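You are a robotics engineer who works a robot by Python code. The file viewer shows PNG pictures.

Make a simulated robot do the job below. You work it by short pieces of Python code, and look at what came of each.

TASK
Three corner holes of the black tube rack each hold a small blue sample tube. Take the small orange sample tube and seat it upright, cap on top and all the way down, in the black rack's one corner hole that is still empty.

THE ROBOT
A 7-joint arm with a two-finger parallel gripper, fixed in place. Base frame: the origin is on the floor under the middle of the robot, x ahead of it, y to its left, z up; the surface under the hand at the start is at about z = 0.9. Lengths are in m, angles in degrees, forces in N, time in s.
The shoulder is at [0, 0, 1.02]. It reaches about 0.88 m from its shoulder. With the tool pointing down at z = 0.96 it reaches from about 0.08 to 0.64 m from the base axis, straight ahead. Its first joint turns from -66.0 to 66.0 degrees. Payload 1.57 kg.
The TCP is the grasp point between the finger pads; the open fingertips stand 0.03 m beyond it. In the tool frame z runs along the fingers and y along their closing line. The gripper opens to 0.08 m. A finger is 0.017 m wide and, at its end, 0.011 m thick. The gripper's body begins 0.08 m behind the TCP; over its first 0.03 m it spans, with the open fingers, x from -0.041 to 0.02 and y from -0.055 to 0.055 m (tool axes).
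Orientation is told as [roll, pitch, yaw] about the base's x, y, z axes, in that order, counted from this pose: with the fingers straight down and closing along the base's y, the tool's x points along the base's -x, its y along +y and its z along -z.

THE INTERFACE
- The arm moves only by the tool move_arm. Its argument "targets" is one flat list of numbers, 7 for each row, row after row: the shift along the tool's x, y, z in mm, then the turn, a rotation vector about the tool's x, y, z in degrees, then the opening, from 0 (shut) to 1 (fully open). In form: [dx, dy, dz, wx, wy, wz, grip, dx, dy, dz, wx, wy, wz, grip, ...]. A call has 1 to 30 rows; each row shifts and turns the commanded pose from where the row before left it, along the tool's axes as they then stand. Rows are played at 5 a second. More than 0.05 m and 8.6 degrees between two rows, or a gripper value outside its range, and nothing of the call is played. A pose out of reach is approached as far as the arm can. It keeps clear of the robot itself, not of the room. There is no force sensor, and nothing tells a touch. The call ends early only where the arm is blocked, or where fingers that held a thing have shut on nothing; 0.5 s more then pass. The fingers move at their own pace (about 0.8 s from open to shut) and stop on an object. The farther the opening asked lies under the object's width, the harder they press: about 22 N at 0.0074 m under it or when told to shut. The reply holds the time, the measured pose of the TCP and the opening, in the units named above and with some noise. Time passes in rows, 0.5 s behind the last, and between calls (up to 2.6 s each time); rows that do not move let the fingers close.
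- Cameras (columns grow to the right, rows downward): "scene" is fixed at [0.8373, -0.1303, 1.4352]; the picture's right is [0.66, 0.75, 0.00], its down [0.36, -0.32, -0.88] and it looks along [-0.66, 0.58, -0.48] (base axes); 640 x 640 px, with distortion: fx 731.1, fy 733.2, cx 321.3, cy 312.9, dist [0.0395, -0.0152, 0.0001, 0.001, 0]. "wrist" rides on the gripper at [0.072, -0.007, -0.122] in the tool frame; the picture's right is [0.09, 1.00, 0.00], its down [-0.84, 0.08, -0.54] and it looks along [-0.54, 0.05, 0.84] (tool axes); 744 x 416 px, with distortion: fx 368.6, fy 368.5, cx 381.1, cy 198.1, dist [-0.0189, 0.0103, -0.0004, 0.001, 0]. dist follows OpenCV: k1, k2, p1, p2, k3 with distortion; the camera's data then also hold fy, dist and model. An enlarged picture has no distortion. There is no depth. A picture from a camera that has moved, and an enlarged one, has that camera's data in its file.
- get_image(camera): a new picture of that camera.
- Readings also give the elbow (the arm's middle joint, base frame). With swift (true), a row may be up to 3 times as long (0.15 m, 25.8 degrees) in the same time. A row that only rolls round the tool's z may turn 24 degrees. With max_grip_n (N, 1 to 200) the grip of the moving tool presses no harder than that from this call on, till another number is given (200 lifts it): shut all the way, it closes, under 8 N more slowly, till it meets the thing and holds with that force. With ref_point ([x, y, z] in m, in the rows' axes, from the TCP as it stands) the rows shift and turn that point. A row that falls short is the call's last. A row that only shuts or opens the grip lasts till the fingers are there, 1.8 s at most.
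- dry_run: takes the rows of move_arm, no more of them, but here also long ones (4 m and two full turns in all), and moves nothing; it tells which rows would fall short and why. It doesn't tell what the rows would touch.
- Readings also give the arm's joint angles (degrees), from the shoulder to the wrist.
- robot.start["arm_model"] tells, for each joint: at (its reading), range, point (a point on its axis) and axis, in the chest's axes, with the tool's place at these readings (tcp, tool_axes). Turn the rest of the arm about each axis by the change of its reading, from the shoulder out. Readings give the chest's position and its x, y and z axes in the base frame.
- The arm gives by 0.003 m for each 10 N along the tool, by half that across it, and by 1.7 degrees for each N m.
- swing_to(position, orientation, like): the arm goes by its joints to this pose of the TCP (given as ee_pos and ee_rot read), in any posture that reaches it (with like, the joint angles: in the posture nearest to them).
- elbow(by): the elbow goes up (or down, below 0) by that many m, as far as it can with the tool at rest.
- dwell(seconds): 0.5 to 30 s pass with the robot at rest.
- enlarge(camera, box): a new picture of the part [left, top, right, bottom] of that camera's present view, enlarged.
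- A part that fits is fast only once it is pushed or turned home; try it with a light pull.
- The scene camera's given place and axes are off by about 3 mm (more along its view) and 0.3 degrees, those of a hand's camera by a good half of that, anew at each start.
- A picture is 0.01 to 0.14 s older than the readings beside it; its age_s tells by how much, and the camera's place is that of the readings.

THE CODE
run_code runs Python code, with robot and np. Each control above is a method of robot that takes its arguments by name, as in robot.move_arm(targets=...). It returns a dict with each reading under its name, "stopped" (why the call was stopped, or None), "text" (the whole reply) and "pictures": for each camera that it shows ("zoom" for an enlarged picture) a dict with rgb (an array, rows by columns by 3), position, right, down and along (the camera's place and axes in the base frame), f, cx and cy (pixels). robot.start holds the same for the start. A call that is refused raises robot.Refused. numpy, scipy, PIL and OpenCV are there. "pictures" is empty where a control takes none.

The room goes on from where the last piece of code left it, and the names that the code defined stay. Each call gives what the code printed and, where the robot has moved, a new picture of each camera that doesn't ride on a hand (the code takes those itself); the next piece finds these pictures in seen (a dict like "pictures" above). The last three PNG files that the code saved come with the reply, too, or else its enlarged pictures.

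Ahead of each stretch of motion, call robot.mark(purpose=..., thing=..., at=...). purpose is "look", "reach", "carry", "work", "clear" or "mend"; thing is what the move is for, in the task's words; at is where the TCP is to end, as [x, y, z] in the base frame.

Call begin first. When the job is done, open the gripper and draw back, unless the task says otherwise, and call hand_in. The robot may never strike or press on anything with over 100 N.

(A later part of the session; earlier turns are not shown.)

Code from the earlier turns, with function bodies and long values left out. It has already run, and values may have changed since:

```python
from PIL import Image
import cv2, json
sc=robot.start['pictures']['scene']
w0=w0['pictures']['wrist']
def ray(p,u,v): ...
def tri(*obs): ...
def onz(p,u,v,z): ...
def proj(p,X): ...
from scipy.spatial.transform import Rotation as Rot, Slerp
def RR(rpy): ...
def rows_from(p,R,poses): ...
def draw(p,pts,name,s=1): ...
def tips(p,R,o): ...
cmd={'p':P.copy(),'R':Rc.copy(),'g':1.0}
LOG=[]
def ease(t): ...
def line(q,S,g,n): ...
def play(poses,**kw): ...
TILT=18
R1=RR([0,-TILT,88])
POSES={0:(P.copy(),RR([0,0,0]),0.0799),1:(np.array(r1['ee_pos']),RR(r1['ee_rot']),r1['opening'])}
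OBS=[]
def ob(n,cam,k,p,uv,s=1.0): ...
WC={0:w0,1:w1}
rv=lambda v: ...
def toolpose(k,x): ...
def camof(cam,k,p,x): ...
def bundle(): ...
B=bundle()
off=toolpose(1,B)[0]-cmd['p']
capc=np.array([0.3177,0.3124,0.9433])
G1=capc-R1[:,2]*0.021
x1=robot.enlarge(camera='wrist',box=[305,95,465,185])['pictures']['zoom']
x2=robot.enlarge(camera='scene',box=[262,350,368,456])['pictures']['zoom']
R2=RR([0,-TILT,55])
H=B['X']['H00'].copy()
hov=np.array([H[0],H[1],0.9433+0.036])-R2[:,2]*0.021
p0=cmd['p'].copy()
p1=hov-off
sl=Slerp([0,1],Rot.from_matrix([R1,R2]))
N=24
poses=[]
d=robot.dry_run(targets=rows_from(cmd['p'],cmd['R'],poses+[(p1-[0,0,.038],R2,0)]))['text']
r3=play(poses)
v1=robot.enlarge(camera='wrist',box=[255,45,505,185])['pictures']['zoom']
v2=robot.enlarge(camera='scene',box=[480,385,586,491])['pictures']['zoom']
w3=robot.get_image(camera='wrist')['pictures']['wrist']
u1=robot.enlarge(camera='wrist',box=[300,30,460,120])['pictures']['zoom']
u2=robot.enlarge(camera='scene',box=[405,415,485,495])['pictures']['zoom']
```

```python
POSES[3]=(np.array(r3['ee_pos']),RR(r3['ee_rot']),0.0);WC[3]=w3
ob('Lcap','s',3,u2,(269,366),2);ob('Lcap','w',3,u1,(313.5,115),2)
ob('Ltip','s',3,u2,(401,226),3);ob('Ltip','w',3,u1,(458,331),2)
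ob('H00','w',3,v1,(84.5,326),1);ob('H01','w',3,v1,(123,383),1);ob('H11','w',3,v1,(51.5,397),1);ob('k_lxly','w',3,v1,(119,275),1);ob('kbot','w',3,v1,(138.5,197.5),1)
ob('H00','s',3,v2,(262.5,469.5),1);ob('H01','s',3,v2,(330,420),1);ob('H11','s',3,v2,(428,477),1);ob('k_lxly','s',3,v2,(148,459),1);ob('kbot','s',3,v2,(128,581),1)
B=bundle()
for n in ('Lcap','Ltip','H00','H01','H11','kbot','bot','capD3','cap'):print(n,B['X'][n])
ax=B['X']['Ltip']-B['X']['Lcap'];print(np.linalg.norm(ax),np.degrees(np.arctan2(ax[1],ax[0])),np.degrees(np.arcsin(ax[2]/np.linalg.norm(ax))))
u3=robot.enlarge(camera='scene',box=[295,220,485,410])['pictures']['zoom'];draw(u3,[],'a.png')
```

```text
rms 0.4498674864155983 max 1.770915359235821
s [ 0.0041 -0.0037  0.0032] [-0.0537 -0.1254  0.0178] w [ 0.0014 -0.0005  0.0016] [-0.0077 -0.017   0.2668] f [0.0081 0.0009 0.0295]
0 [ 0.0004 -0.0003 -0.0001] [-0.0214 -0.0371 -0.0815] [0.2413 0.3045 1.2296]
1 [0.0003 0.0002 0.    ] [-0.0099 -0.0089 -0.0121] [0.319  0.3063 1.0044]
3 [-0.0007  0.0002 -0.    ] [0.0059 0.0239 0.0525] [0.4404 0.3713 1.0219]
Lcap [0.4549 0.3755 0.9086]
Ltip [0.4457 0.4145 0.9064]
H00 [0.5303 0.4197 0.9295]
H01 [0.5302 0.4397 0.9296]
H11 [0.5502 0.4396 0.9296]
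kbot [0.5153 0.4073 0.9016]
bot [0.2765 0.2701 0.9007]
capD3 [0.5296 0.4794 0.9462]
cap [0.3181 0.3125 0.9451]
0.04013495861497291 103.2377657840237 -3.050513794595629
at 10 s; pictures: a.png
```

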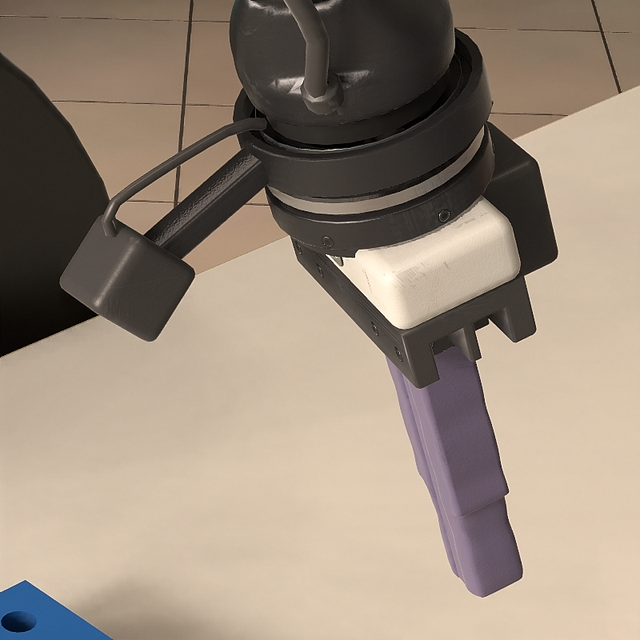

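```python
PROF=[(0,5.3),(1,6.4),(3.2,6.4),(3.3,5.4),(23,5.4),(40.3,1.7)]
def tubeov(p,c,a,name,extra=[],prof=None):
    im=p['rgb'].copy();a=a/np.linalg.norm(a);e1=np.cross(a,[.3,.5,.8]);e1/=np.linalg.norm(e1);e2=np.cross(a,e1)
    for s,r in (prof or PROF):
        pts=np.array([proj(p,c+a*s/1000+r/1000*(np.cos(t)*e1+np.sin(t)*e2)) for t in np.linspace(0,2*np.pi,40)])
        cv2.polylines(im,[np.round(pts*16).astype(np.int32)],True,(0,255,0),1,cv2.LINE_AA,4)
    for X in extra:
        u=proj(p,X);cv2.drawMarker(im,(int(round(u[0])),int(round(u[1]))),(0,255,255),cv2.MARKER_CROSS,9,1)
    Image.fromarray(im).save(name)
Lc=B['X']['Lcap'];a=ax/np.linalg.norm(ax)
tubeov(camof('w',3,u1,B),Lc,a,'a.png');tubeov(camof('s',3,u2,B),Lc,a,'b.png')
S0=camof('s',0,sc,B);W0=camof('w',0,w0,B)
print('red box',tri((S0,408,494),(W0,335,249)),tri((S0,332,544),(W0,261,243)))
az=np.degrees(np.arctan2(a[1],a[0]))
BETA=25
R3=RR([0,-BETA,az])
ah=np.array([a[0],a[1],0]);ah/=np.linalg.norm(ah)
A_=Lc+ah*0.0088;A_[2]=0.9024
G3=A_-R3@np.array([0.0082,0,0.0295]);print('G3',G3)
a_t=R3.T@a;c_t=R3.T@(Lc-G3);print(a_t,c_t)
alpha=np.degrees(np.arccos(a_t[2]));print(alpha)
for yaw in (150,165,180,195):
    R4=RR([0,alpha,yaw]);H=B['X']['H00']
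    G4=H+[0,0,0.0403+.008]-R4@c_t
    print(yaw,R4@a_t,G4,robot.dry_run(targets=rows_from(cmd['p'],cmd['R'],[(G3+[0,0,.03],R3,.4),(G3,R3,.4),(G3+[0,0,.04],R3,.4),(G4+[0,0,.02],R4,.4),(G4,R4,.4),(G4-[0,0,.025],R4,.4)]))['text'])
```

```text
red box (array([0.5064, 0.2639, 0.9632]), [np.float64(0.0016756902068681746), np.float64(0.0016756902068680646)]) (array([0.505 , 0.1663, 0.965 ]), [np.float64(0.004798079247970851), np.float64(0.004798079247970934)])
G3 [0.454  0.3792 0.9326]
[-0.8825 -0.      0.4702] [0.0136 0.     0.0202]
61.94948620540438
150 [ 0.  0. -1.] [0.5093 0.4318 0.9753] every row is in reach
165 [ 0.  0. -1.] [0.5069 0.426  0.9753] every row is in reach
180 [ 0.  0. -1.] [0.5061 0.4197 0.9753] every row is in reach
195 [-0.  0. -1.] [0.5069 0.4135 0.9753] every row is in reach
at 10 s; pictures: scene, a.png, b.png
```

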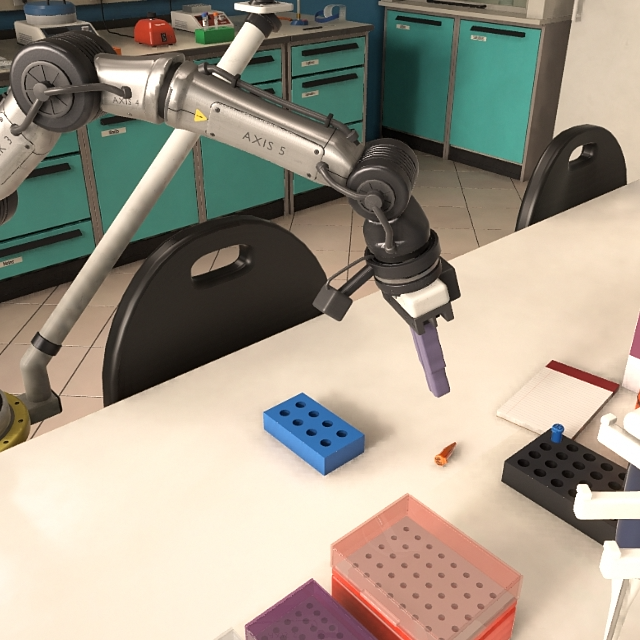

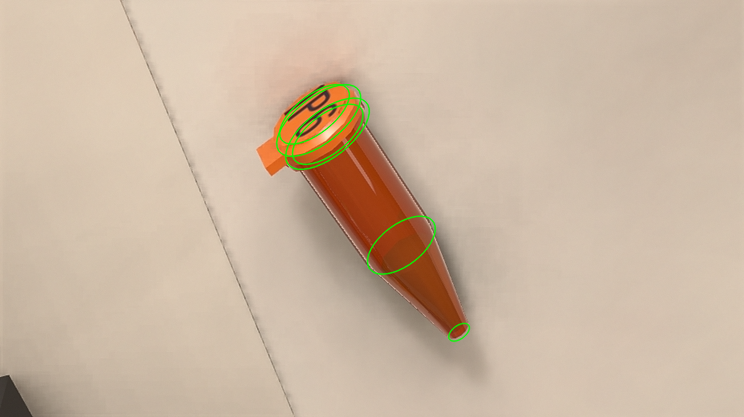

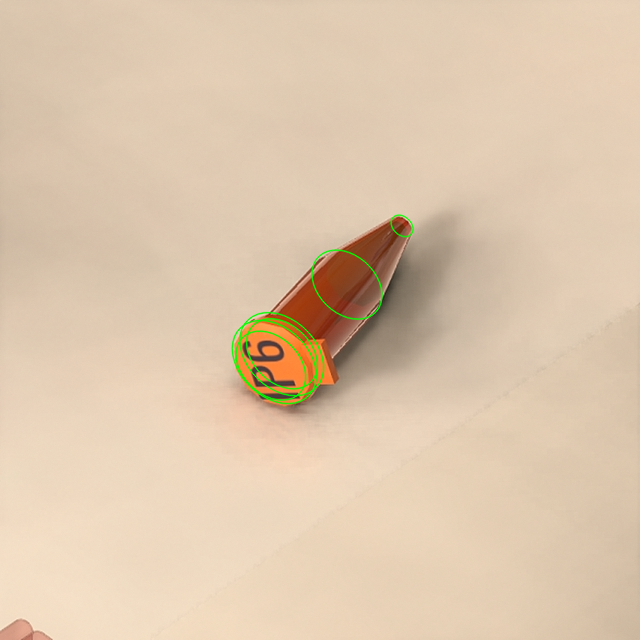

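```python
OBS[:]=[o for o in OBS if o[0]!='Lcap']
ob('Lcap','s',3,u2,(273,369),2);ob('Lcap','w',3,u1,(314,112.5),2)
B=bundle();Lc=B['X']['Lcap'];ax=B['X']['Ltip']-Lc;a=ax/np.linalg.norm(ax);print(Lc,a,np.linalg.norm(ax))
def play(poses,**kw):
    r=robot.move_arm(targets=rows_from(cmd['p'],cmd['R'],poses),**kw)
    cmd['p'],cmd['R'],cmd['g']=np.array(poses[-1][0]),poses[-1][1],poses[-1][2]
    if r['stopped']: cmd['p'],cmd['R']=np.array(r['ee_pos']),RR(r['ee_rot'])
    print(r['text'],'| stopped',r['stopped'],'| cmd',cmd['p']);LOG.append(r)
    return r
cmd['p'],cmd['R']=toolpose(3,B)
az=np.degrees(np.arctan2(a[1],a[0]));BETA=22
R3=RR([0,-BETA,az]);ah=np.array([a[0],a[1],0]);ah/=np.linalg.norm(ah)
A_=Lc+ah*0.009;A_[2]=0.9024
G3=A_-R3@np.array([0.0082,0,0.0295]);print('G3',G3,az)
robot.mark(purpose='mend',thing='small orange sample tube',at=G3.tolist())
r4=play(line(G3+[0,0,0.018],R3,0.4,10),max_grip_n=200)
w4=robot.get_image(camera='wrist')['pictures']['wrist']
t1=robot.enlarge(camera='wrist',box=[275,70,495,194])['pictures']['zoom']
t2=robot.enlarge(camera='scene',box=[392,385,498,491])['pictures']['zoom']
draw(t1,[],'a.png');draw(t2,[],'b.png')
```

```text
rms 0.44184889591335375 max 1.7228830456342743
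s [ 0.0036 -0.0036  0.0031] [-0.0539 -0.134   0.0134] w [ 0.0014 -0.0005  0.0018] [-0.0118 -0.0177  0.2738] f [0.0081 0.0009 0.0295]
0 [ 0.0003 -0.0003 -0.0001] [-0.0224 -0.0416 -0.0803] [0.2412 0.3045 1.2296]
1 [0.0002 0.0001 0.0001] [-0.0107 -0.0104 -0.0101] [0.319  0.3063 1.0044]
3 [-0.0007  0.0003 -0.0001] [0.0055 0.0306 0.0452] [0.4404 0.3714 1.0218]
[0.455  0.3758 0.9079] [-0.234   0.9717 -0.0307] 0.03967337976904962
G3 [0.4537 0.3812 0.9328] 103.54060400709757
t: 12.7
ee_pos: [0.455, 0.3814, 0.9494]
ee_rot: [0.1, -21.8, 103.5]
opening: 0.0322
joint angles: [-32.5, 40.9, 11.6, 62.0, 24.0, 60.5, -82.0]
elbow: [0.2415, 0.152, 1.2475]
joints allow a turn about the tool's z of: [250.0, -90.0]
chest position: [-0.0008, 0.0002, 1.0198]
chest axes: [[1.0, 0.0, 0.0], [0.0, 1.0, 0.0], [0.0, 0.0, 1.0]] | stopped None | cmd [0.4537 0.3812 0.9508]
at 13 s; pictures: scene, a.png, b.png
```

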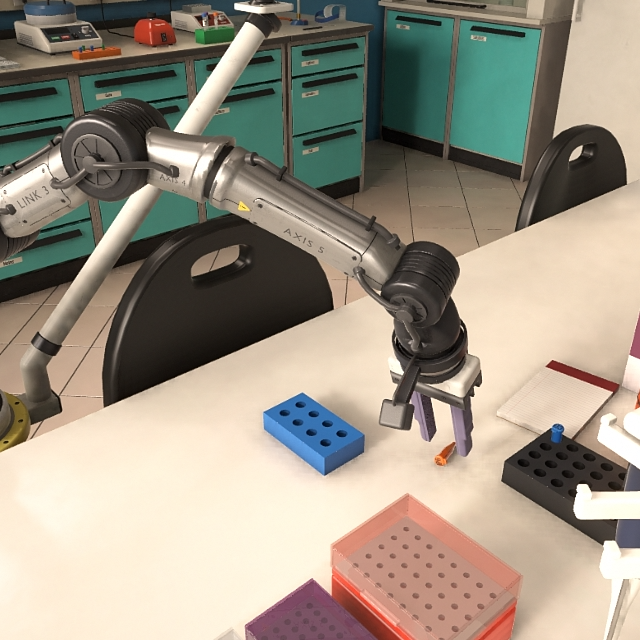

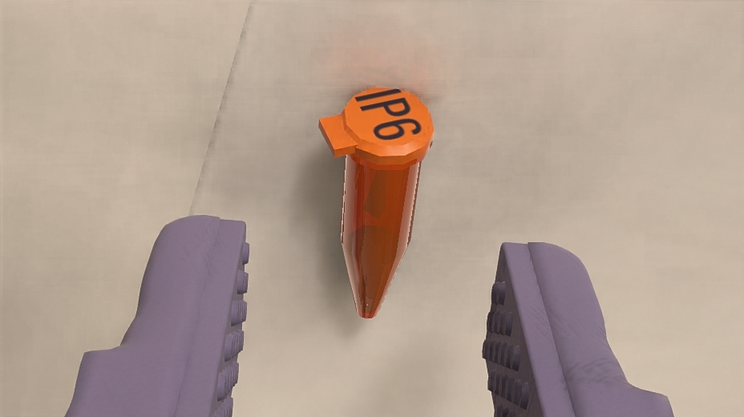

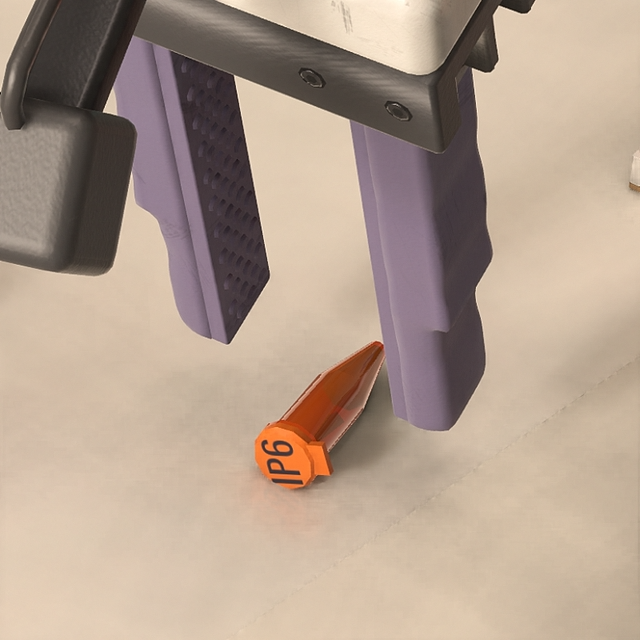

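```python
POSES[4]=(np.array(r4['ee_pos']),RR(r4['ee_rot']),r4['opening']);WC[4]=w4
ob('Lcap','s',4,t2,(283,459),2);ob('Lcap','w',4,t1,(387.5,115),1.5)
ob('Ltip','w',4,t1,(366.5,311),2);ob('Ltip','s',4,t2,(377,348),3)
ob((1,1),'s',4,t2,(228,345),1.5);ob((-1,1),'s',4,t2,(270,277),1.5);ob((1,-1),'s',4,t2,(393,415),1.5)
ob((1,-1),'w',4,t1,(245.5,221),1.5);ob((1,1),'w',4,t1,(502,242.5),1.5)
B=bundle();Lc=B['X']['Lcap'];ax=B['X']['Ltip']-Lc;a=ax/np.linalg.norm(ax);print(Lc,B['X']['Ltip'],a,np.linalg.norm(ax),np.degrees(np.arctan2(a[1],a[0])),B['X']['kbot'],B['X']['bot'],B['X']['H00'])
tp,Rt=toolpose(4,B)
ah=np.array([a[0],a[1],0]);ah/=np.linalg.norm(ah)
Anow=tp+Rt@np.array([0.0082,0,0.0295]);print(Anow,Lc+ah*.009)
tubeov(camof('w',4,t1,B),Lc,a,'a.png');tubeov(camof('s',4,t2,B),Lc,a,'b.png')
```

```text
rms 0.5044290422081715 max 2.026427965268681
s [ 0.0051 -0.004   0.0031] [-0.0432 -0.1     0.0386] w [ 0.0012 -0.0006  0.0017] [-0.0278  0.0185  0.2263] f [0.0081 0.0008 0.0293]
0 [ 0.0004 -0.0003 -0.0002] [-0.0258 -0.0358 -0.0467] [0.2413 0.3045 1.2295]
1 [ 0.0002  0.0003 -0.0002] [-0.0099 -0.0024 -0.0145] [0.319  0.3064 1.0041]
3 [-0.0009  0.0003 -0.    ] [0.0089 0.0451 0.0419] [0.4401 0.3714 1.0219]
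4 [ 0.0002 -0.0002  0.0003] [-0.004  -0.011  -0.0218] [0.4543 0.381  0.9505]
[0.4548 0.3763 0.9069] [0.4453 0.4147 0.9064] [-0.2419  0.9702 -0.0144] 0.039545862541437216 103.99781696006148 [0.5153 0.4079 0.9009] [0.2765 0.2703 0.9003] [0.5303 0.4203 0.9289]
[0.4534 0.3842 0.9201] [0.4527 0.385  0.9069]
at 13 s; pictures: a.png, b.png
```

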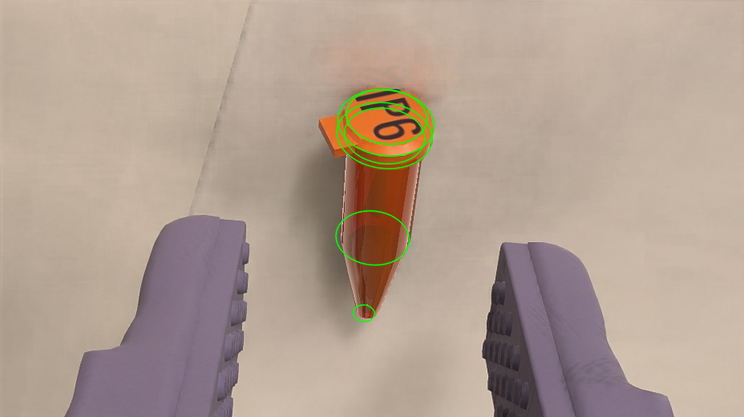

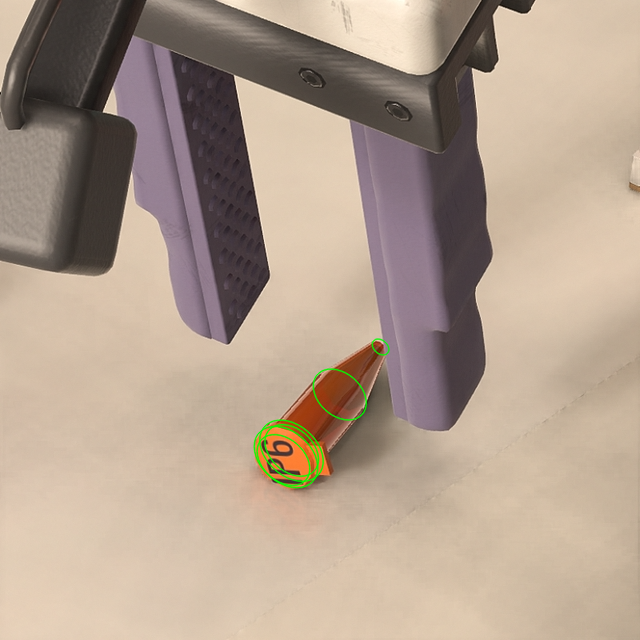

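```python
q=cmd['p']+[-0.0007,0.0007,-0.0186]
robot.mark(purpose='mend',thing='small orange sample tube',at=q.tolist())
GR=0.085
poses=line(q,R3,0.33,4)+[(q,R3,GR)]
r5=play(poses)
w5=robot.get_image(camera='wrist')['pictures']['wrist']
BOX=[305,95,465,185]
s1=robot.enlarge(camera='wrist',box=BOX)['pictures']['zoom']
s2=robot.enlarge(camera='scene',box=[392,385,498,491])['pictures']['zoom']
draw(s1,[],'a.png');draw(s2,[],'b.png')
```

```text
t: 14.1
ee_pos: [0.451, 0.383, 0.9306]
ee_rot: [0.0, -22.0, 103.5]
opening: 0.01
joint angles: [-32.6, 41.2, 13.0, 62.9, 24.7, 57.9, -83.3]
elbow: [0.2453, 0.1571, 1.2434]
joints allow a turn about the tool's z of: [250.0, -90.0]
chest position: [-0.0008, 0.0002, 1.0198]
chest axes: [[1.0, 0.0, 0.0], [0.0, 1.0, 0.0], [0.0, 0.0, 1.0]] | stopped None | cmd [0.453  0.3819 0.9322]
at 14 s; pictures: scene, a.png, b.png
```

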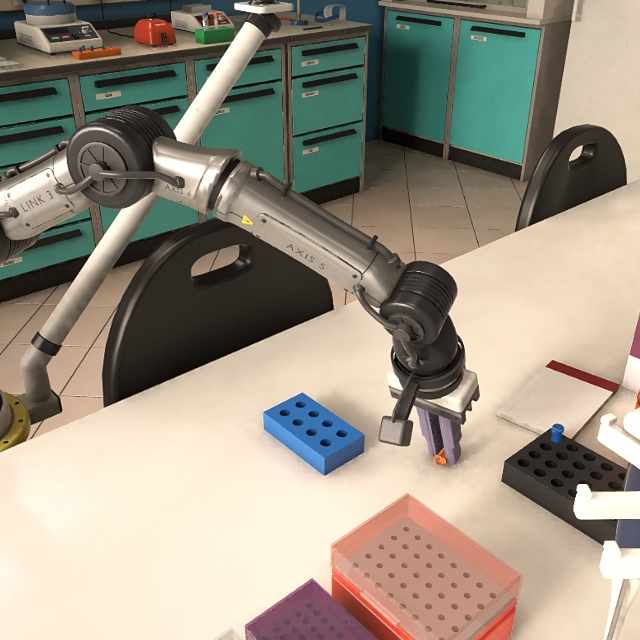

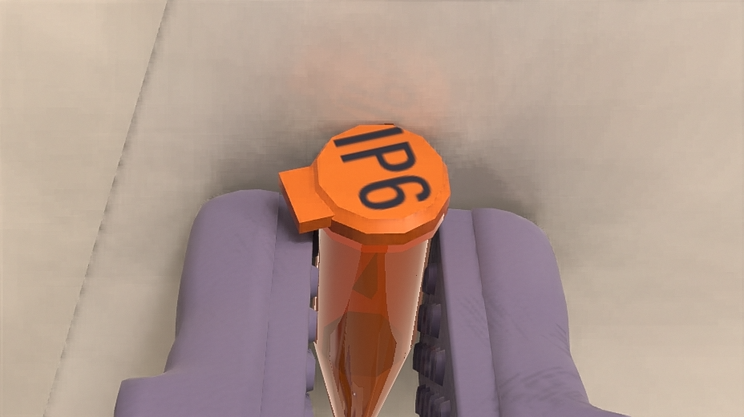

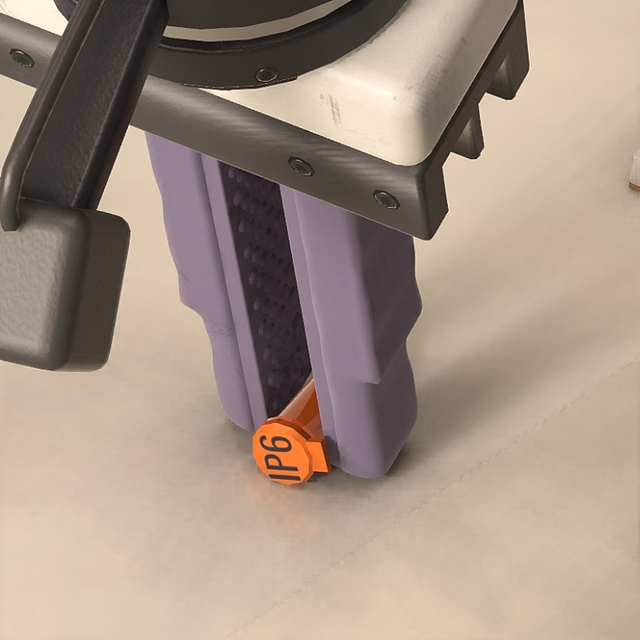

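```python
q=cmd['p']+[0,0,0.03]
robot.mark(purpose='mend',thing='small orange sample tube',at=q.tolist())
r6=play(line(q,R3,GR,5))
w6=robot.get_image(camera='wrist')['pictures']['wrist']
s3=robot.enlarge(camera='wrist',box=BOX)['pictures']['zoom']
s4=robot.enlarge(camera='scene',box=[392,375,498,481])['pictures']['zoom']
s5=robot.enlarge(camera='wrist',box=[305,110,465,200])['pictures']['zoom']
draw(s3,[],'a.png');draw(s4,[],'b.png');draw(s5,[],'c.png')
```

```text
t: 15.4
ee_pos: [0.4521, 0.3813, 0.962]
ee_rot: [0.1, -21.9, 103.5]
opening: 0.01
joint angles: [-32.6, 40.1, 11.2, 61.7, 23.6, 61.8, -81.3]
elbow: [0.2366, 0.1526, 1.2557]
joints allow a turn about the tool's z of: [250.0, -90.0]
chest position: [-0.0008, 0.0002, 1.0198]
chest axes: [[1.0, 0.0, 0.0], [0.0, 1.0, 0.0], [0.0, 0.0, 1.0]] | stopped None | cmd [0.453  0.3819 0.9622]
at 15 s; pictures: scene, a.png, b.png, c.png
```

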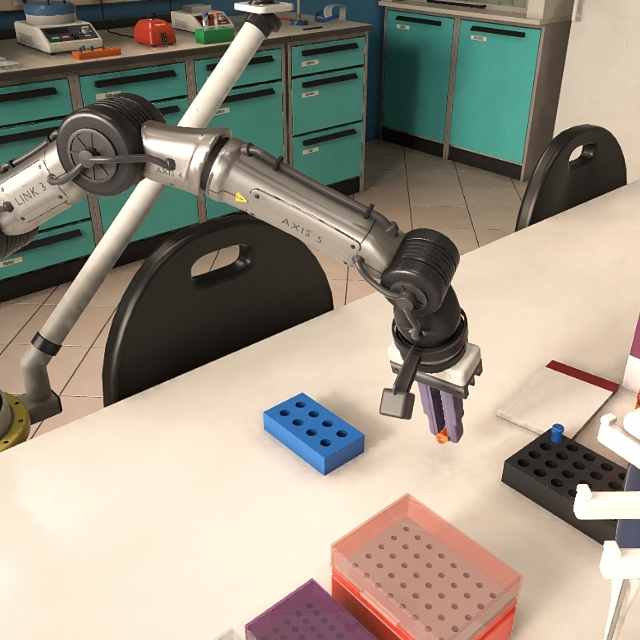

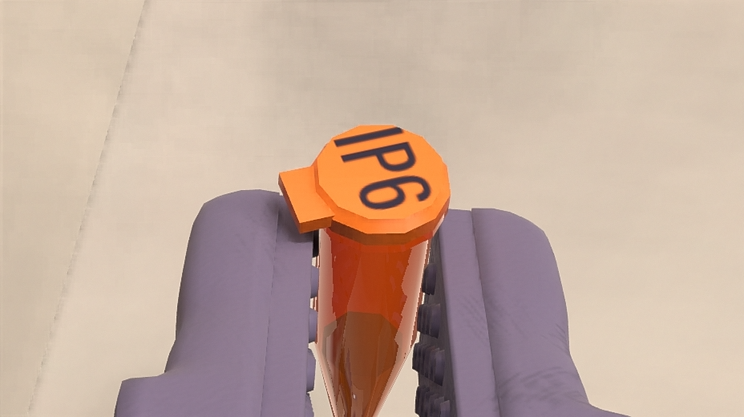

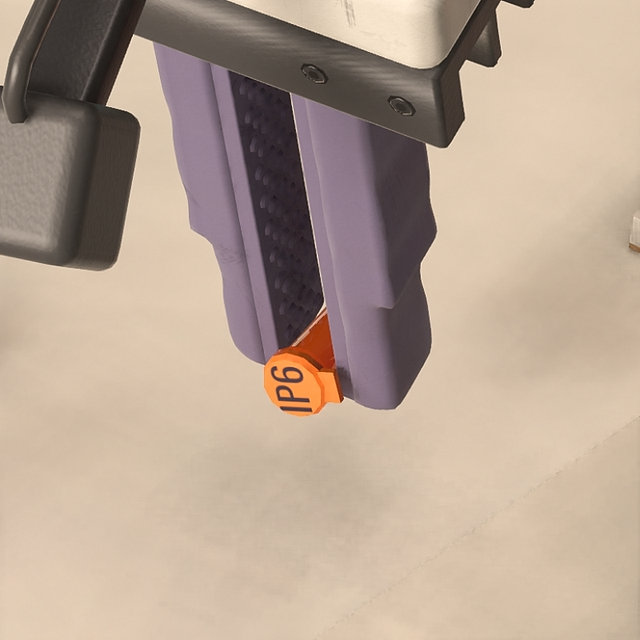

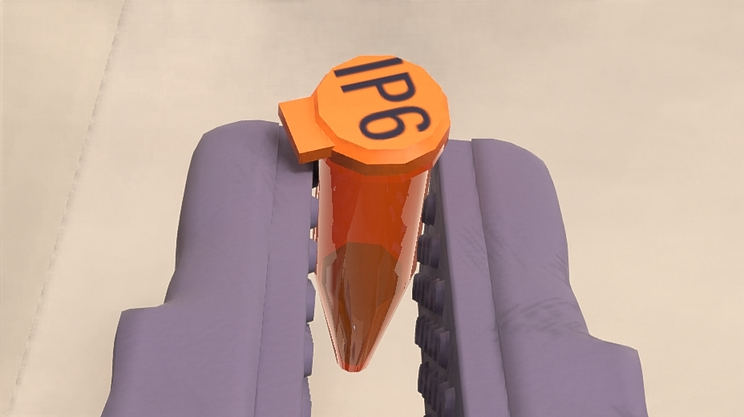

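```python
offs=toolpose(4,B)[0]-(G3+[0,0,.018]);print(offs)
p5=cmd['p']-[0,0,.03]+offs
c_t=R3.T@(Lc-p5);a_t=R3.T@np.array([*ah[:2],-0.03]);a_t[1]=0;a_t/=np.linalg.norm(a_t);c_t[1]=0
alpha=np.degrees(np.arccos(a_t[2]));print(c_t,a_t,alpha)
R4=RR([0,alpha,175]);H=B['X']['H00'].copy()
m_t=c_t+a_t*0.02
m0=cmd['p']+R3@m_t;m1=H+[0,0,0.02+0.009]
sl=Slerp([0,1],Rot.from_matrix([R3,R4]));N=27;poses=[]
for i in range(1,N+1):
    S=sl(ease(min(i/24,1))).as_matrix()
    m=m0+(m1-m0)*ease(np.clip((i-3)/22,0,1))
    m[2]=m0[2]+(0.978-m0[2])*ease(min(i/12,1))+(m1[2]-0.978)*ease(np.clip((i-18)/9,0,1))
    poses.append((m-S@m_t,S,GR))
print(np.array([[*(p+S@(c_t+a_t*.04)),(p+S@np.array([.072,0,-.122]))[2],min((p+S@np.array([-.041,y,-.08]))[2] for y in(-.055,.055))] for p,S,g in poses])[::2])
d=robot.dry_run(targets=rows_from(cmd['p'],cmd['R'],poses+[(poses[-1][0]-[0,0,.026],R4,GR)]))['text'];print(d)
assert 'every row' in d
robot.mark(purpose='carry',thing='small orange sample tube',at=(poses[-1][0]-[0,0,.023]).tolist())
r7=play(poses)
w7=robot.get_image(camera='wrist')['pictures']['wrist']
q1=robot.enlarge(camera='wrist',box=[305,110,465,200])['pictures']['zoom']
q2=robot.enlarge(camera='scene',box=[480,400,586,506])['pictures']['zoom']
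q3=robot.enlarge(camera='wrist',box=[220,60,490,212])['pictures']['zoom']
draw(q1,[],'a.png');draw(q2,[],'b.png');draw(q3,[],'c.png')
```

```text
[ 0.0006 -0.0002 -0.0003]
[0.0145 0.     0.021 ] [-0.9155  0.      0.4022] 66.28158731859719
[[0.4448 0.4153 0.9367 1.0498 1.0523]
 [0.4443 0.4151 0.9411 1.0607 1.056 ]
 [0.4449 0.4151 0.9486 1.0799 1.0614]
 [0.4485 0.4154 0.9567 1.103  1.0651]
 [0.4553 0.4159 0.9629 1.1242 1.0637]
 [0.4648 0.4164 0.965  1.138  1.0551]
 [0.4765 0.4168 0.9627 1.1415 1.0398]
 [0.4895 0.4172 0.9604 1.1384 1.0238]
 [0.5024 0.4177 0.959  1.1308 1.0097]
 [0.514  0.4184 0.9577 1.1209 0.9982]
 [0.523  0.4192 0.953  1.1084 0.9867]
 [0.5286 0.4199 0.9462 1.097  0.9764]
 [0.5303 0.4203 0.9402 1.0904 0.9701]
 [0.5303 0.4203 0.9379 1.088  0.9677]]
every row is in reach
t: 21.2
ee_pos: [0.5053, 0.4224, 0.9738]
ee_rot: [0.2, 66.2, 175.3]
opening: 0.01
joint angles: [-55.4, 38.3, 24.3, 66.8, -88.2, 52.7, -57.7]
elbow: [0.1678, 0.241, 1.2261]
joints allow a turn about the tool's z of: [250.0, -110.0]
chest position: [-0.0008, 0.0002, 1.0198]
chest axes: [[1.0, 0.0, 0.0], [0.0, 1.0, 0.0], [0.0, 0.0, 1.0]] | stopped None | cmd [0.5053 0.4225 0.9731]
at 21 s; pictures: scene, a.png, b.png, c.png
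```

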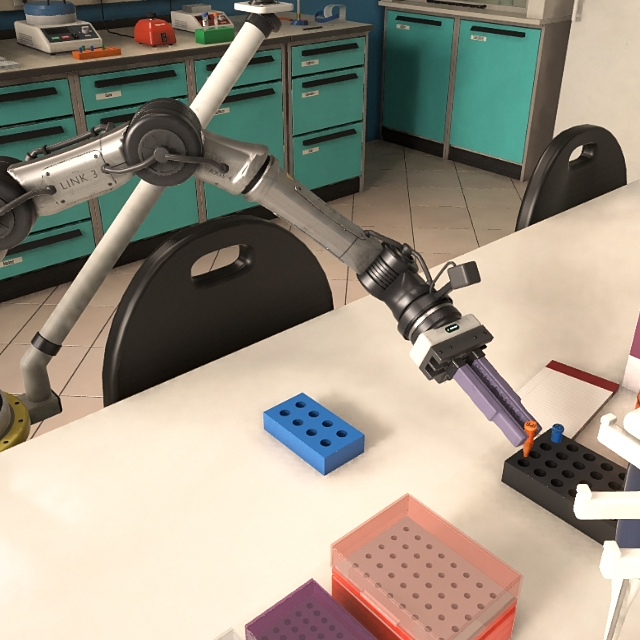

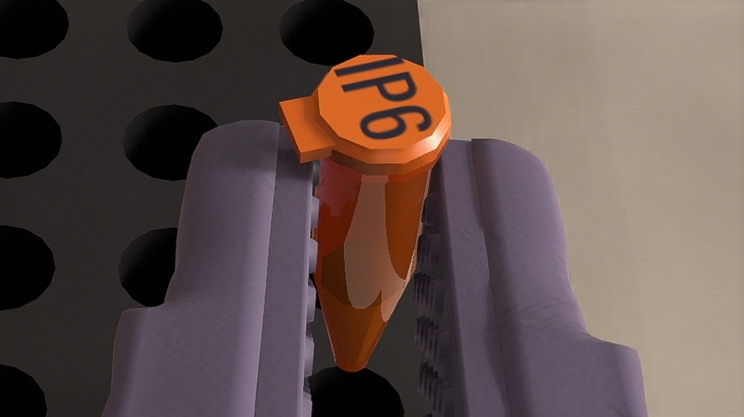

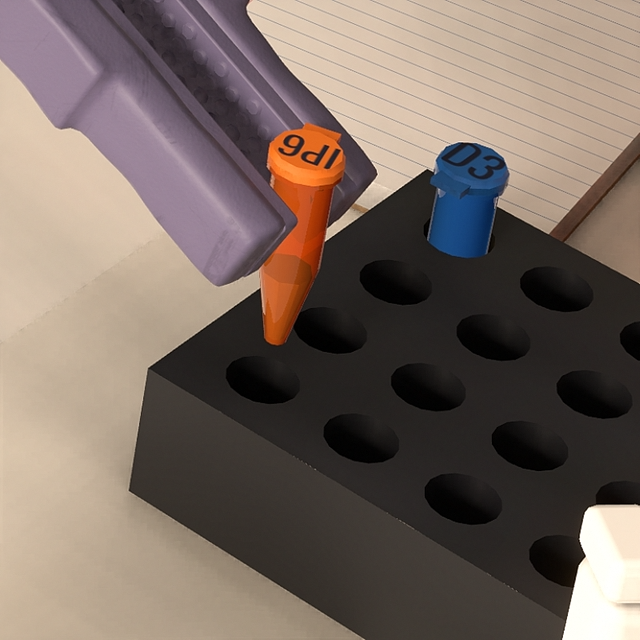

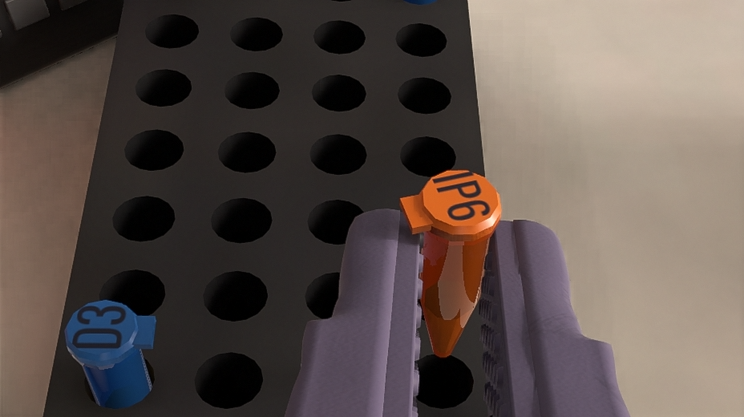

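```python
POSES[7]=(np.array(r7['ee_pos']),RR(r7['ee_rot']),r7['opening']);WC[7]=w7
for n,s_,w_ in [('H00',(262.5,379),(443,382)),('H02',(395,282),(229,380)),('H12',(493,337),(235,295.5)),('H22',(593.5,394),(241,220)),('capD3',(472,162),(101,326))]:
    ob(n,'s',7,q2,s_,1);ob(n,'w',7,q3,w_,1)
ob('Ucap','s',7,q2,(307.5,150),1);ob('Ucap','w',7,q1,(382,99),1.5)
ob('Utip','s',7,q2,(275,339),1);ob('Utip','w',7,q1,(350,360),1.5)
ob((1,1),'s',7,q2,(298,223),1.5);ob((1,-1),'s',7,q2,(377,175),1.5)
B=bundle();X=B['X']
u=X['Utip']-X['Ucap'];print(X['Ucap'],X['Utip'],X['H00'],X['H02'],X['capD3'],u,np.degrees(u[:2]/-u[2]))
tp,Rt=toolpose(7,B);print('low finger corner',tp+Rt@np.array([-.0085,0,.03]))
tubeov(camof('s',7,q2,B),X['Ucap'],u,'a.png',[X['H00'],X['H00']+[0,0,.009]]);tubeov(camof('w',7,q1,B),X['Ucap'],u,'b.png',[X['H00'],X['H00']+[0,0,.009]])
```

```text
rms 1.555734819458026 max 17.754557962368
s [ 0.0039 -0.0065  0.0022] [ 0.0987 -0.1891 -0.0375] w [ 0.0018 -0.0007  0.0018] [-0.0631 -0.0454  0.169 ] f [0.0083 0.0012 0.0305]
0 [-0.0001 -0.0009 -0.    ] [ 0.0078 -0.012  -0.1335] [0.2408 0.3039 1.2296]
1 [ 0.0001  0.     -0.0005] [-0.0118  0.0024 -0.0264] [0.3189 0.3062 1.0038]
3 [-0.0009  0.0001 -0.0001] [-0.0001  0.0517  0.0199] [0.4402 0.3712 1.0218]
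4 [ 0.0001 -0.0004  0.0004] [-0.0099 -0.021  -0.0301] [0.4542 0.3808 0.9505]
7 [0.0007 0.0013 0.0003] [-0.1333  0.0563  0.0882] [0.5047 0.4238 0.974 ]
[0.5312 0.4212 0.9782] [0.5312 0.4208 0.9375] [0.5303 0.4201 0.9283] [0.5303 0.4604 0.9283] [0.5301 0.4804 0.9451] [-0.     -0.0004 -0.0407] [-0.0485 -0.5662]
low finger corner [0.5286 0.4216 0.9541]
at 21 s; pictures: a.png, b.png
```

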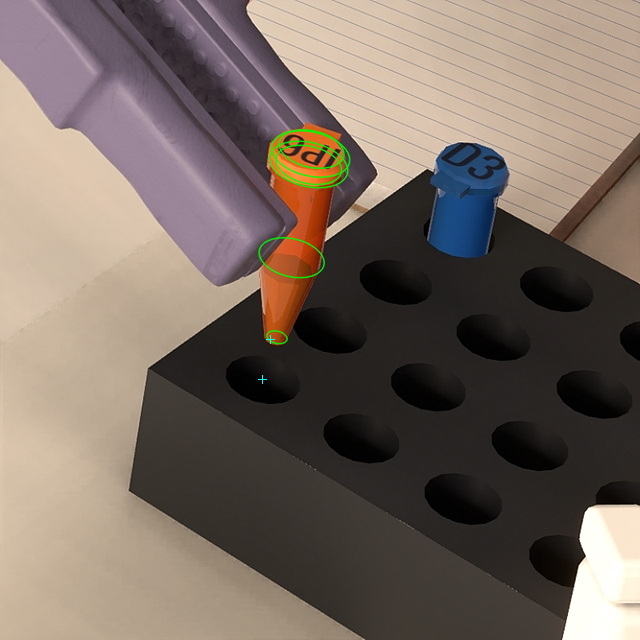

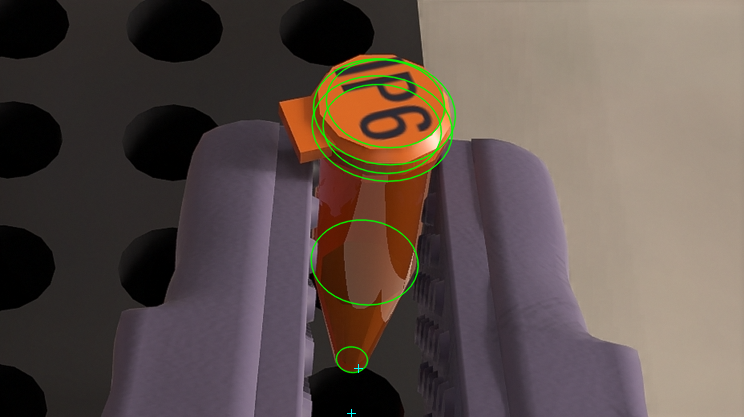

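```python
OBS.pop()
B=bundle();X=B['X']
u=X['Utip']-X['Ucap'];print(X['Ucap'],X['Utip'],X['H00'],X['H02'],X['capD3'],u,np.degrees(u[:2]/-u[2]))
tp,Rt=toolpose(7,B);print('low finger corner',tp+Rt@np.array([-.0085,0,.03]))
tubeov(camof('s',7,q2,B),X['Ucap'],u,'a.png',[X['H00'],X['H00']+[0,0,.009]]);tubeov(camof('w',7,q1,B),X['Ucap'],u,'b.png',[X['H00'],X['H00']+[0,0,.009]])
```

```text
rms 0.5375910122958341 max 2.3417928588607615
s [ 0.0037 -0.0033  0.0025] [-0.0805 -0.0919 -0.0009] w [ 0.001  -0.0005  0.0022] [-0.0006  0.0646  0.2658] f [0.0081 0.0008 0.0297]
0 [ 0.0005 -0.0002 -0.0001] [-0.0107 -0.0576 -0.0653] [0.2414 0.3046 1.2295]
1 [0.0001 0.0001 0.    ] [-0.0103  0.0016 -0.0163] [0.3189 0.3063 1.0044]
3 [-0.0011  0.0002 -0.0001] [0.0052 0.0495 0.0435] [0.44   0.3712 1.0219]
4 [-0.0002 -0.0004  0.0005] [-0.0061 -0.0061 -0.0202] [0.4538 0.3807 0.9507]
7 [ 0.0007  0.0004 -0.0004] [ 0.0128 -0.0257  0.0267] [0.5047 0.4229 0.9733]
[0.5304 0.4208 0.9783] [0.5305 0.4205 0.9379] [0.5298 0.4198 0.9289] [0.5298 0.4597 0.9289] [0.5296 0.4795 0.9456] [ 0.0001 -0.0003 -0.0404] [ 0.1128 -0.472 ]
low finger corner [0.5286 0.4208 0.9534]
at 21 s; pictures: a.png, b.png
```

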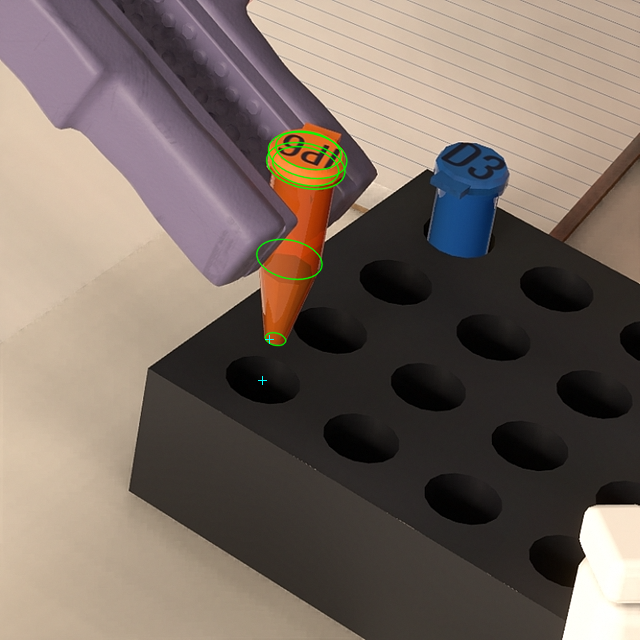

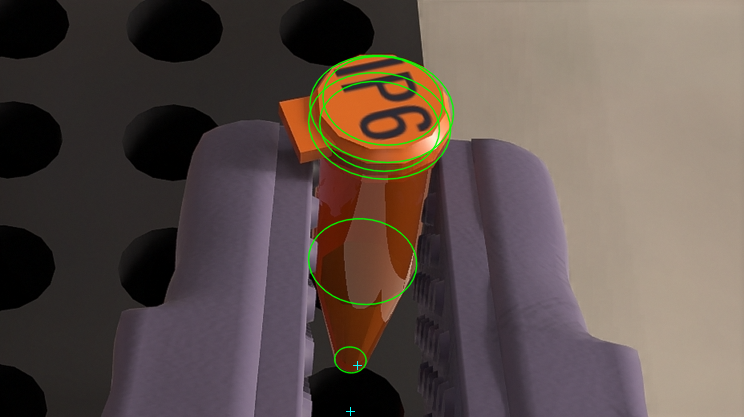

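```python
q=cmd['p']+[-0.0007,-0.0008,-0.0236]
robot.mark(purpose='carry',thing='small orange sample tube',at=q.tolist())
r8=play(line(q,R4,GR,7))
w8=robot.get_image(camera='wrist')['pictures']['wrist']
o1=robot.enlarge(camera='wrist',box=[305,110,465,200])['pictures']['zoom']
o2=robot.enlarge(camera='scene',box=[480,400,586,506])['pictures']['zoom']
draw(o1,[],'a.png');draw(camof('s',7,o2,B),[X['H00'],X['H00']+[0,0,.0258]],'b.png')
```

```text
t: 23.0
ee_pos: [0.5032, 0.4223, 0.949]
ee_rot: [0.2, 66.2, 175.4]
opening: 0.01
joint angles: [-55.5, 39.8, 25.8, 66.5, -90.3, 52.6, -54.3]
elbow: [0.166, 0.2464, 1.2124]
joints allow a turn about the tool's z of: [250.0, -120.0]
chest position: [-0.0008, 0.0002, 1.0198]
chest axes: [[1.0, 0.0, 0.0], [0.0, 1.0, 0.0], [0.0, 0.0, 1.0]] | stopped None | cmd [0.5046 0.4217 0.9495]
at 23 s; pictures: scene, a.png, b.png
```

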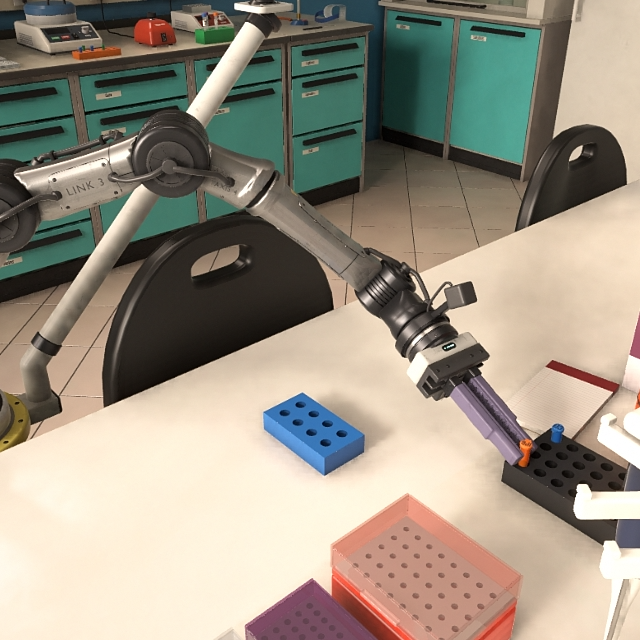

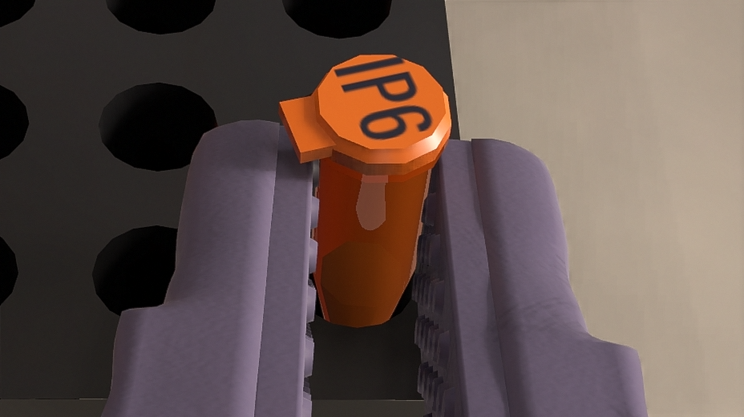

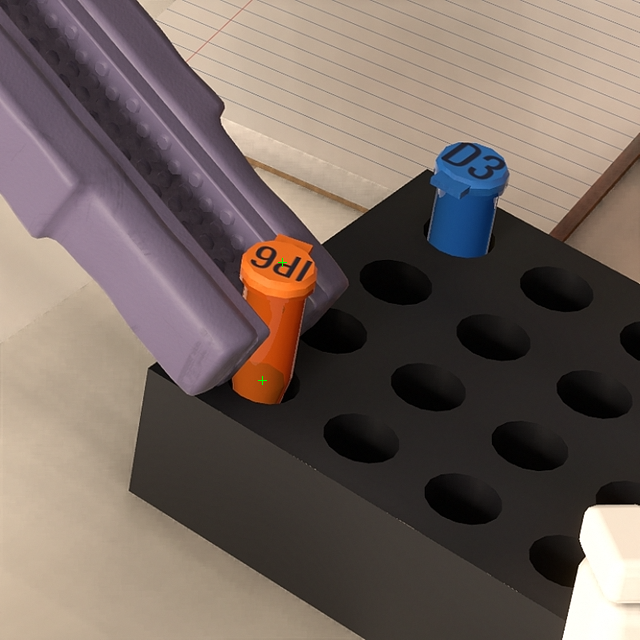

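```python
robot.mark(purpose='clear',thing='small orange sample tube',at=cmd['p'].tolist())
r9=play([(cmd['p'].copy(),R4,0.36)])
w9=robot.get_image(camera='wrist')['pictures']['wrist']
n1=robot.enlarge(camera='wrist',box=[305,110,465,200])['pictures']['zoom']
n2=robot.enlarge(camera='scene',box=[480,400,586,506])['pictures']['zoom']
draw(n1,[],'a.png');draw(camof('s',7,n2,B),[X['H00'],X['H00']+[0,0,.0167]],'b.png')
```

```text
t: 23.6
ee_pos: [0.5031, 0.4224, 0.949]
ee_rot: [0.2, 66.2, 175.4]
opening: 0.029
joint angles: [-55.5, 39.8, 25.8, 66.5, -90.3, 52.7, -54.3]
elbow: [0.166, 0.2464, 1.2124]
joints allow a turn about the tool's z of: [250.0, -120.0]
chest position: [-0.0008, 0.0002, 1.0198]
chest axes: [[1.0, 0.0, 0.0], [0.0, 1.0, 0.0], [0.0, 0.0, 1.0]] | stopped None | cmd [0.5046 0.4217 0.9495]
at 24 s; pictures: scene, a.png, b.png
```

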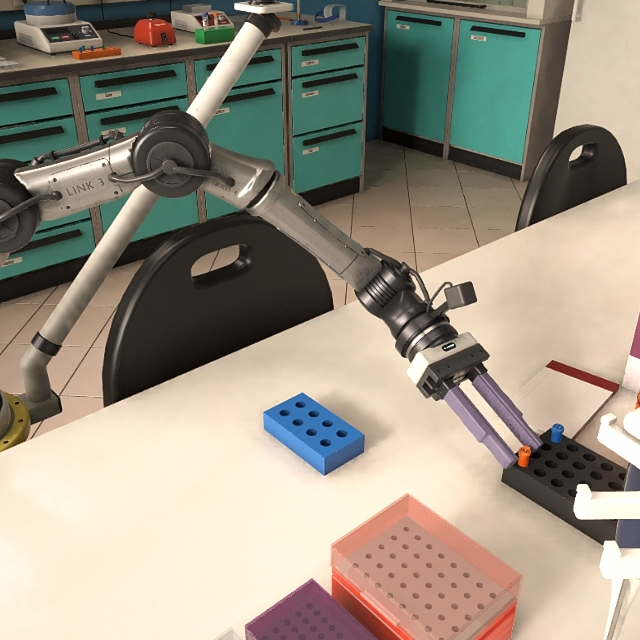

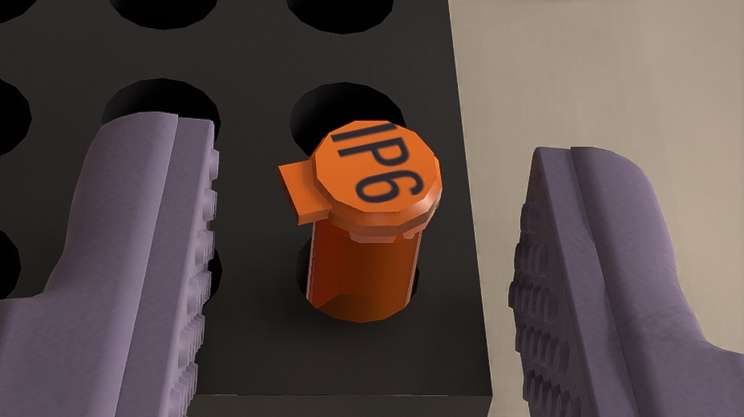

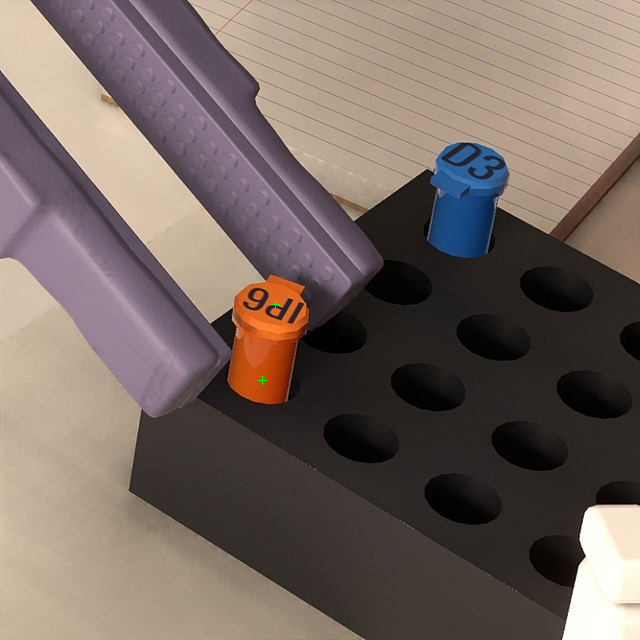

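```python
q=cmd['p']-R4[:,2]*0.06+[0,0,0.05]
robot.mark(purpose='clear',thing='small orange sample tube',at=q.tolist())
poses=line(q,R4,0.36,10)
poses=[(p,S,0.36+0.64*ease(np.clip((i-3)/6,0,1))) for i,(p,S,g) in enumerate(poses)]
r10=play(poses)
w10=robot.get_image(camera='wrist')['pictures']['wrist']
m1_=robot.enlarge(camera='wrist',box=[250,40,480,170])['pictures']['zoom']
m2_=robot.enlarge(camera='scene',box=[480,400,586,506])['pictures']['zoom']
draw(w10,[],'w.png');draw(m1_,[],'a.png');draw(camof('s',7,m2_,B),[X['H00'],X['H00']+[0,0,.0167],X['capD3']],'b.png')
```

```text
t: 26.1
ee_pos: [0.4479, 0.4281, 1.0245]
ee_rot: [-0.2, 66.4, 174.9]
opening: 0.0793
joint angles: [-60.9, 30.2, 23.9, 72.8, -83.4, 57.2, -60.2]
elbow: [0.1234, 0.229, 1.2655]
joints allow a turn about the tool's z of: [250.0, -110.0]
chest position: [-0.0008, 0.0002, 1.0198]
chest axes: [[1.0, 0.0, 0.0], [0.0, 1.0, 0.0], [0.0, 0.0, 1.0]] | stopped None | cmd [0.4499 0.4265 1.0236]
at 26 s; pictures: scene, w.png, a.png, b.png
```

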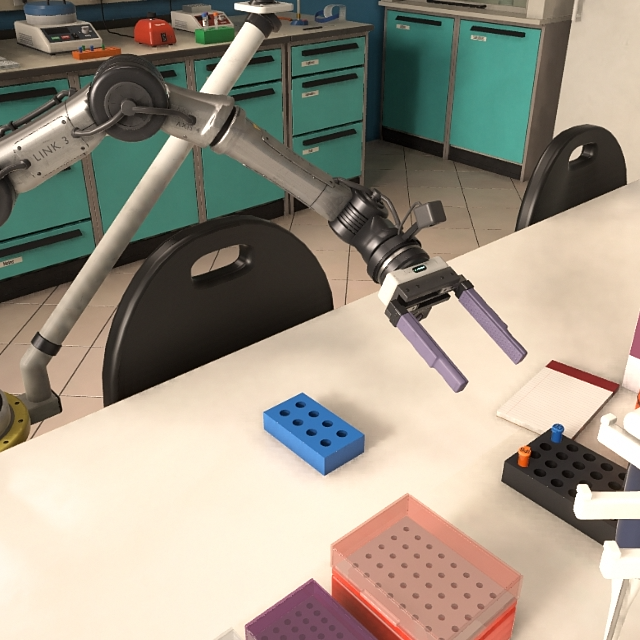

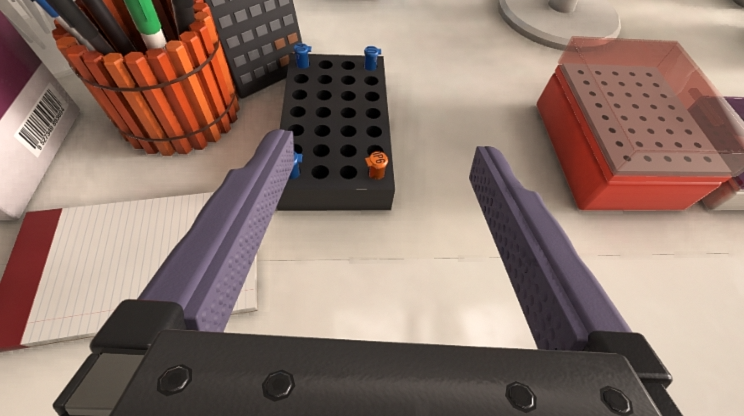

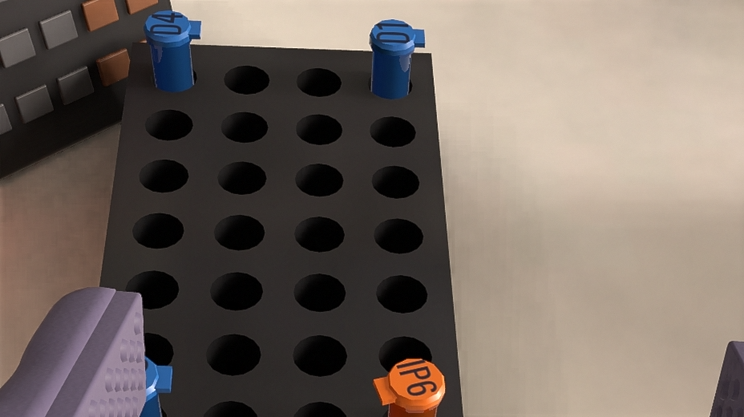

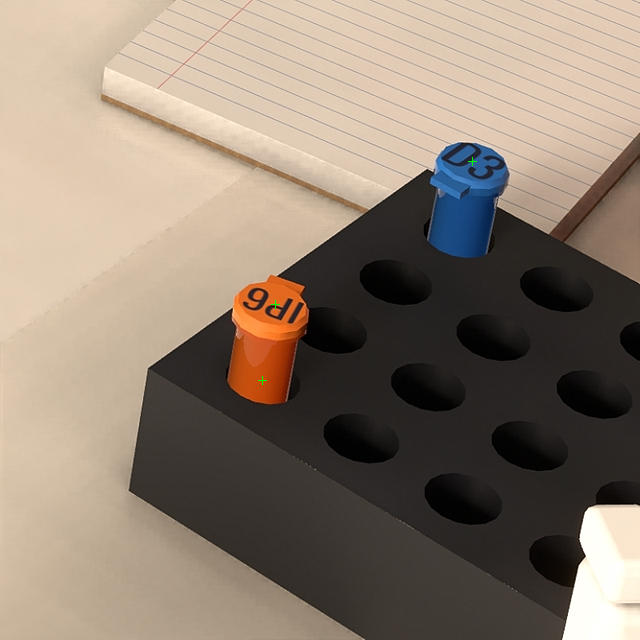

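Request:
hand_in()

```text
Handed in.
```

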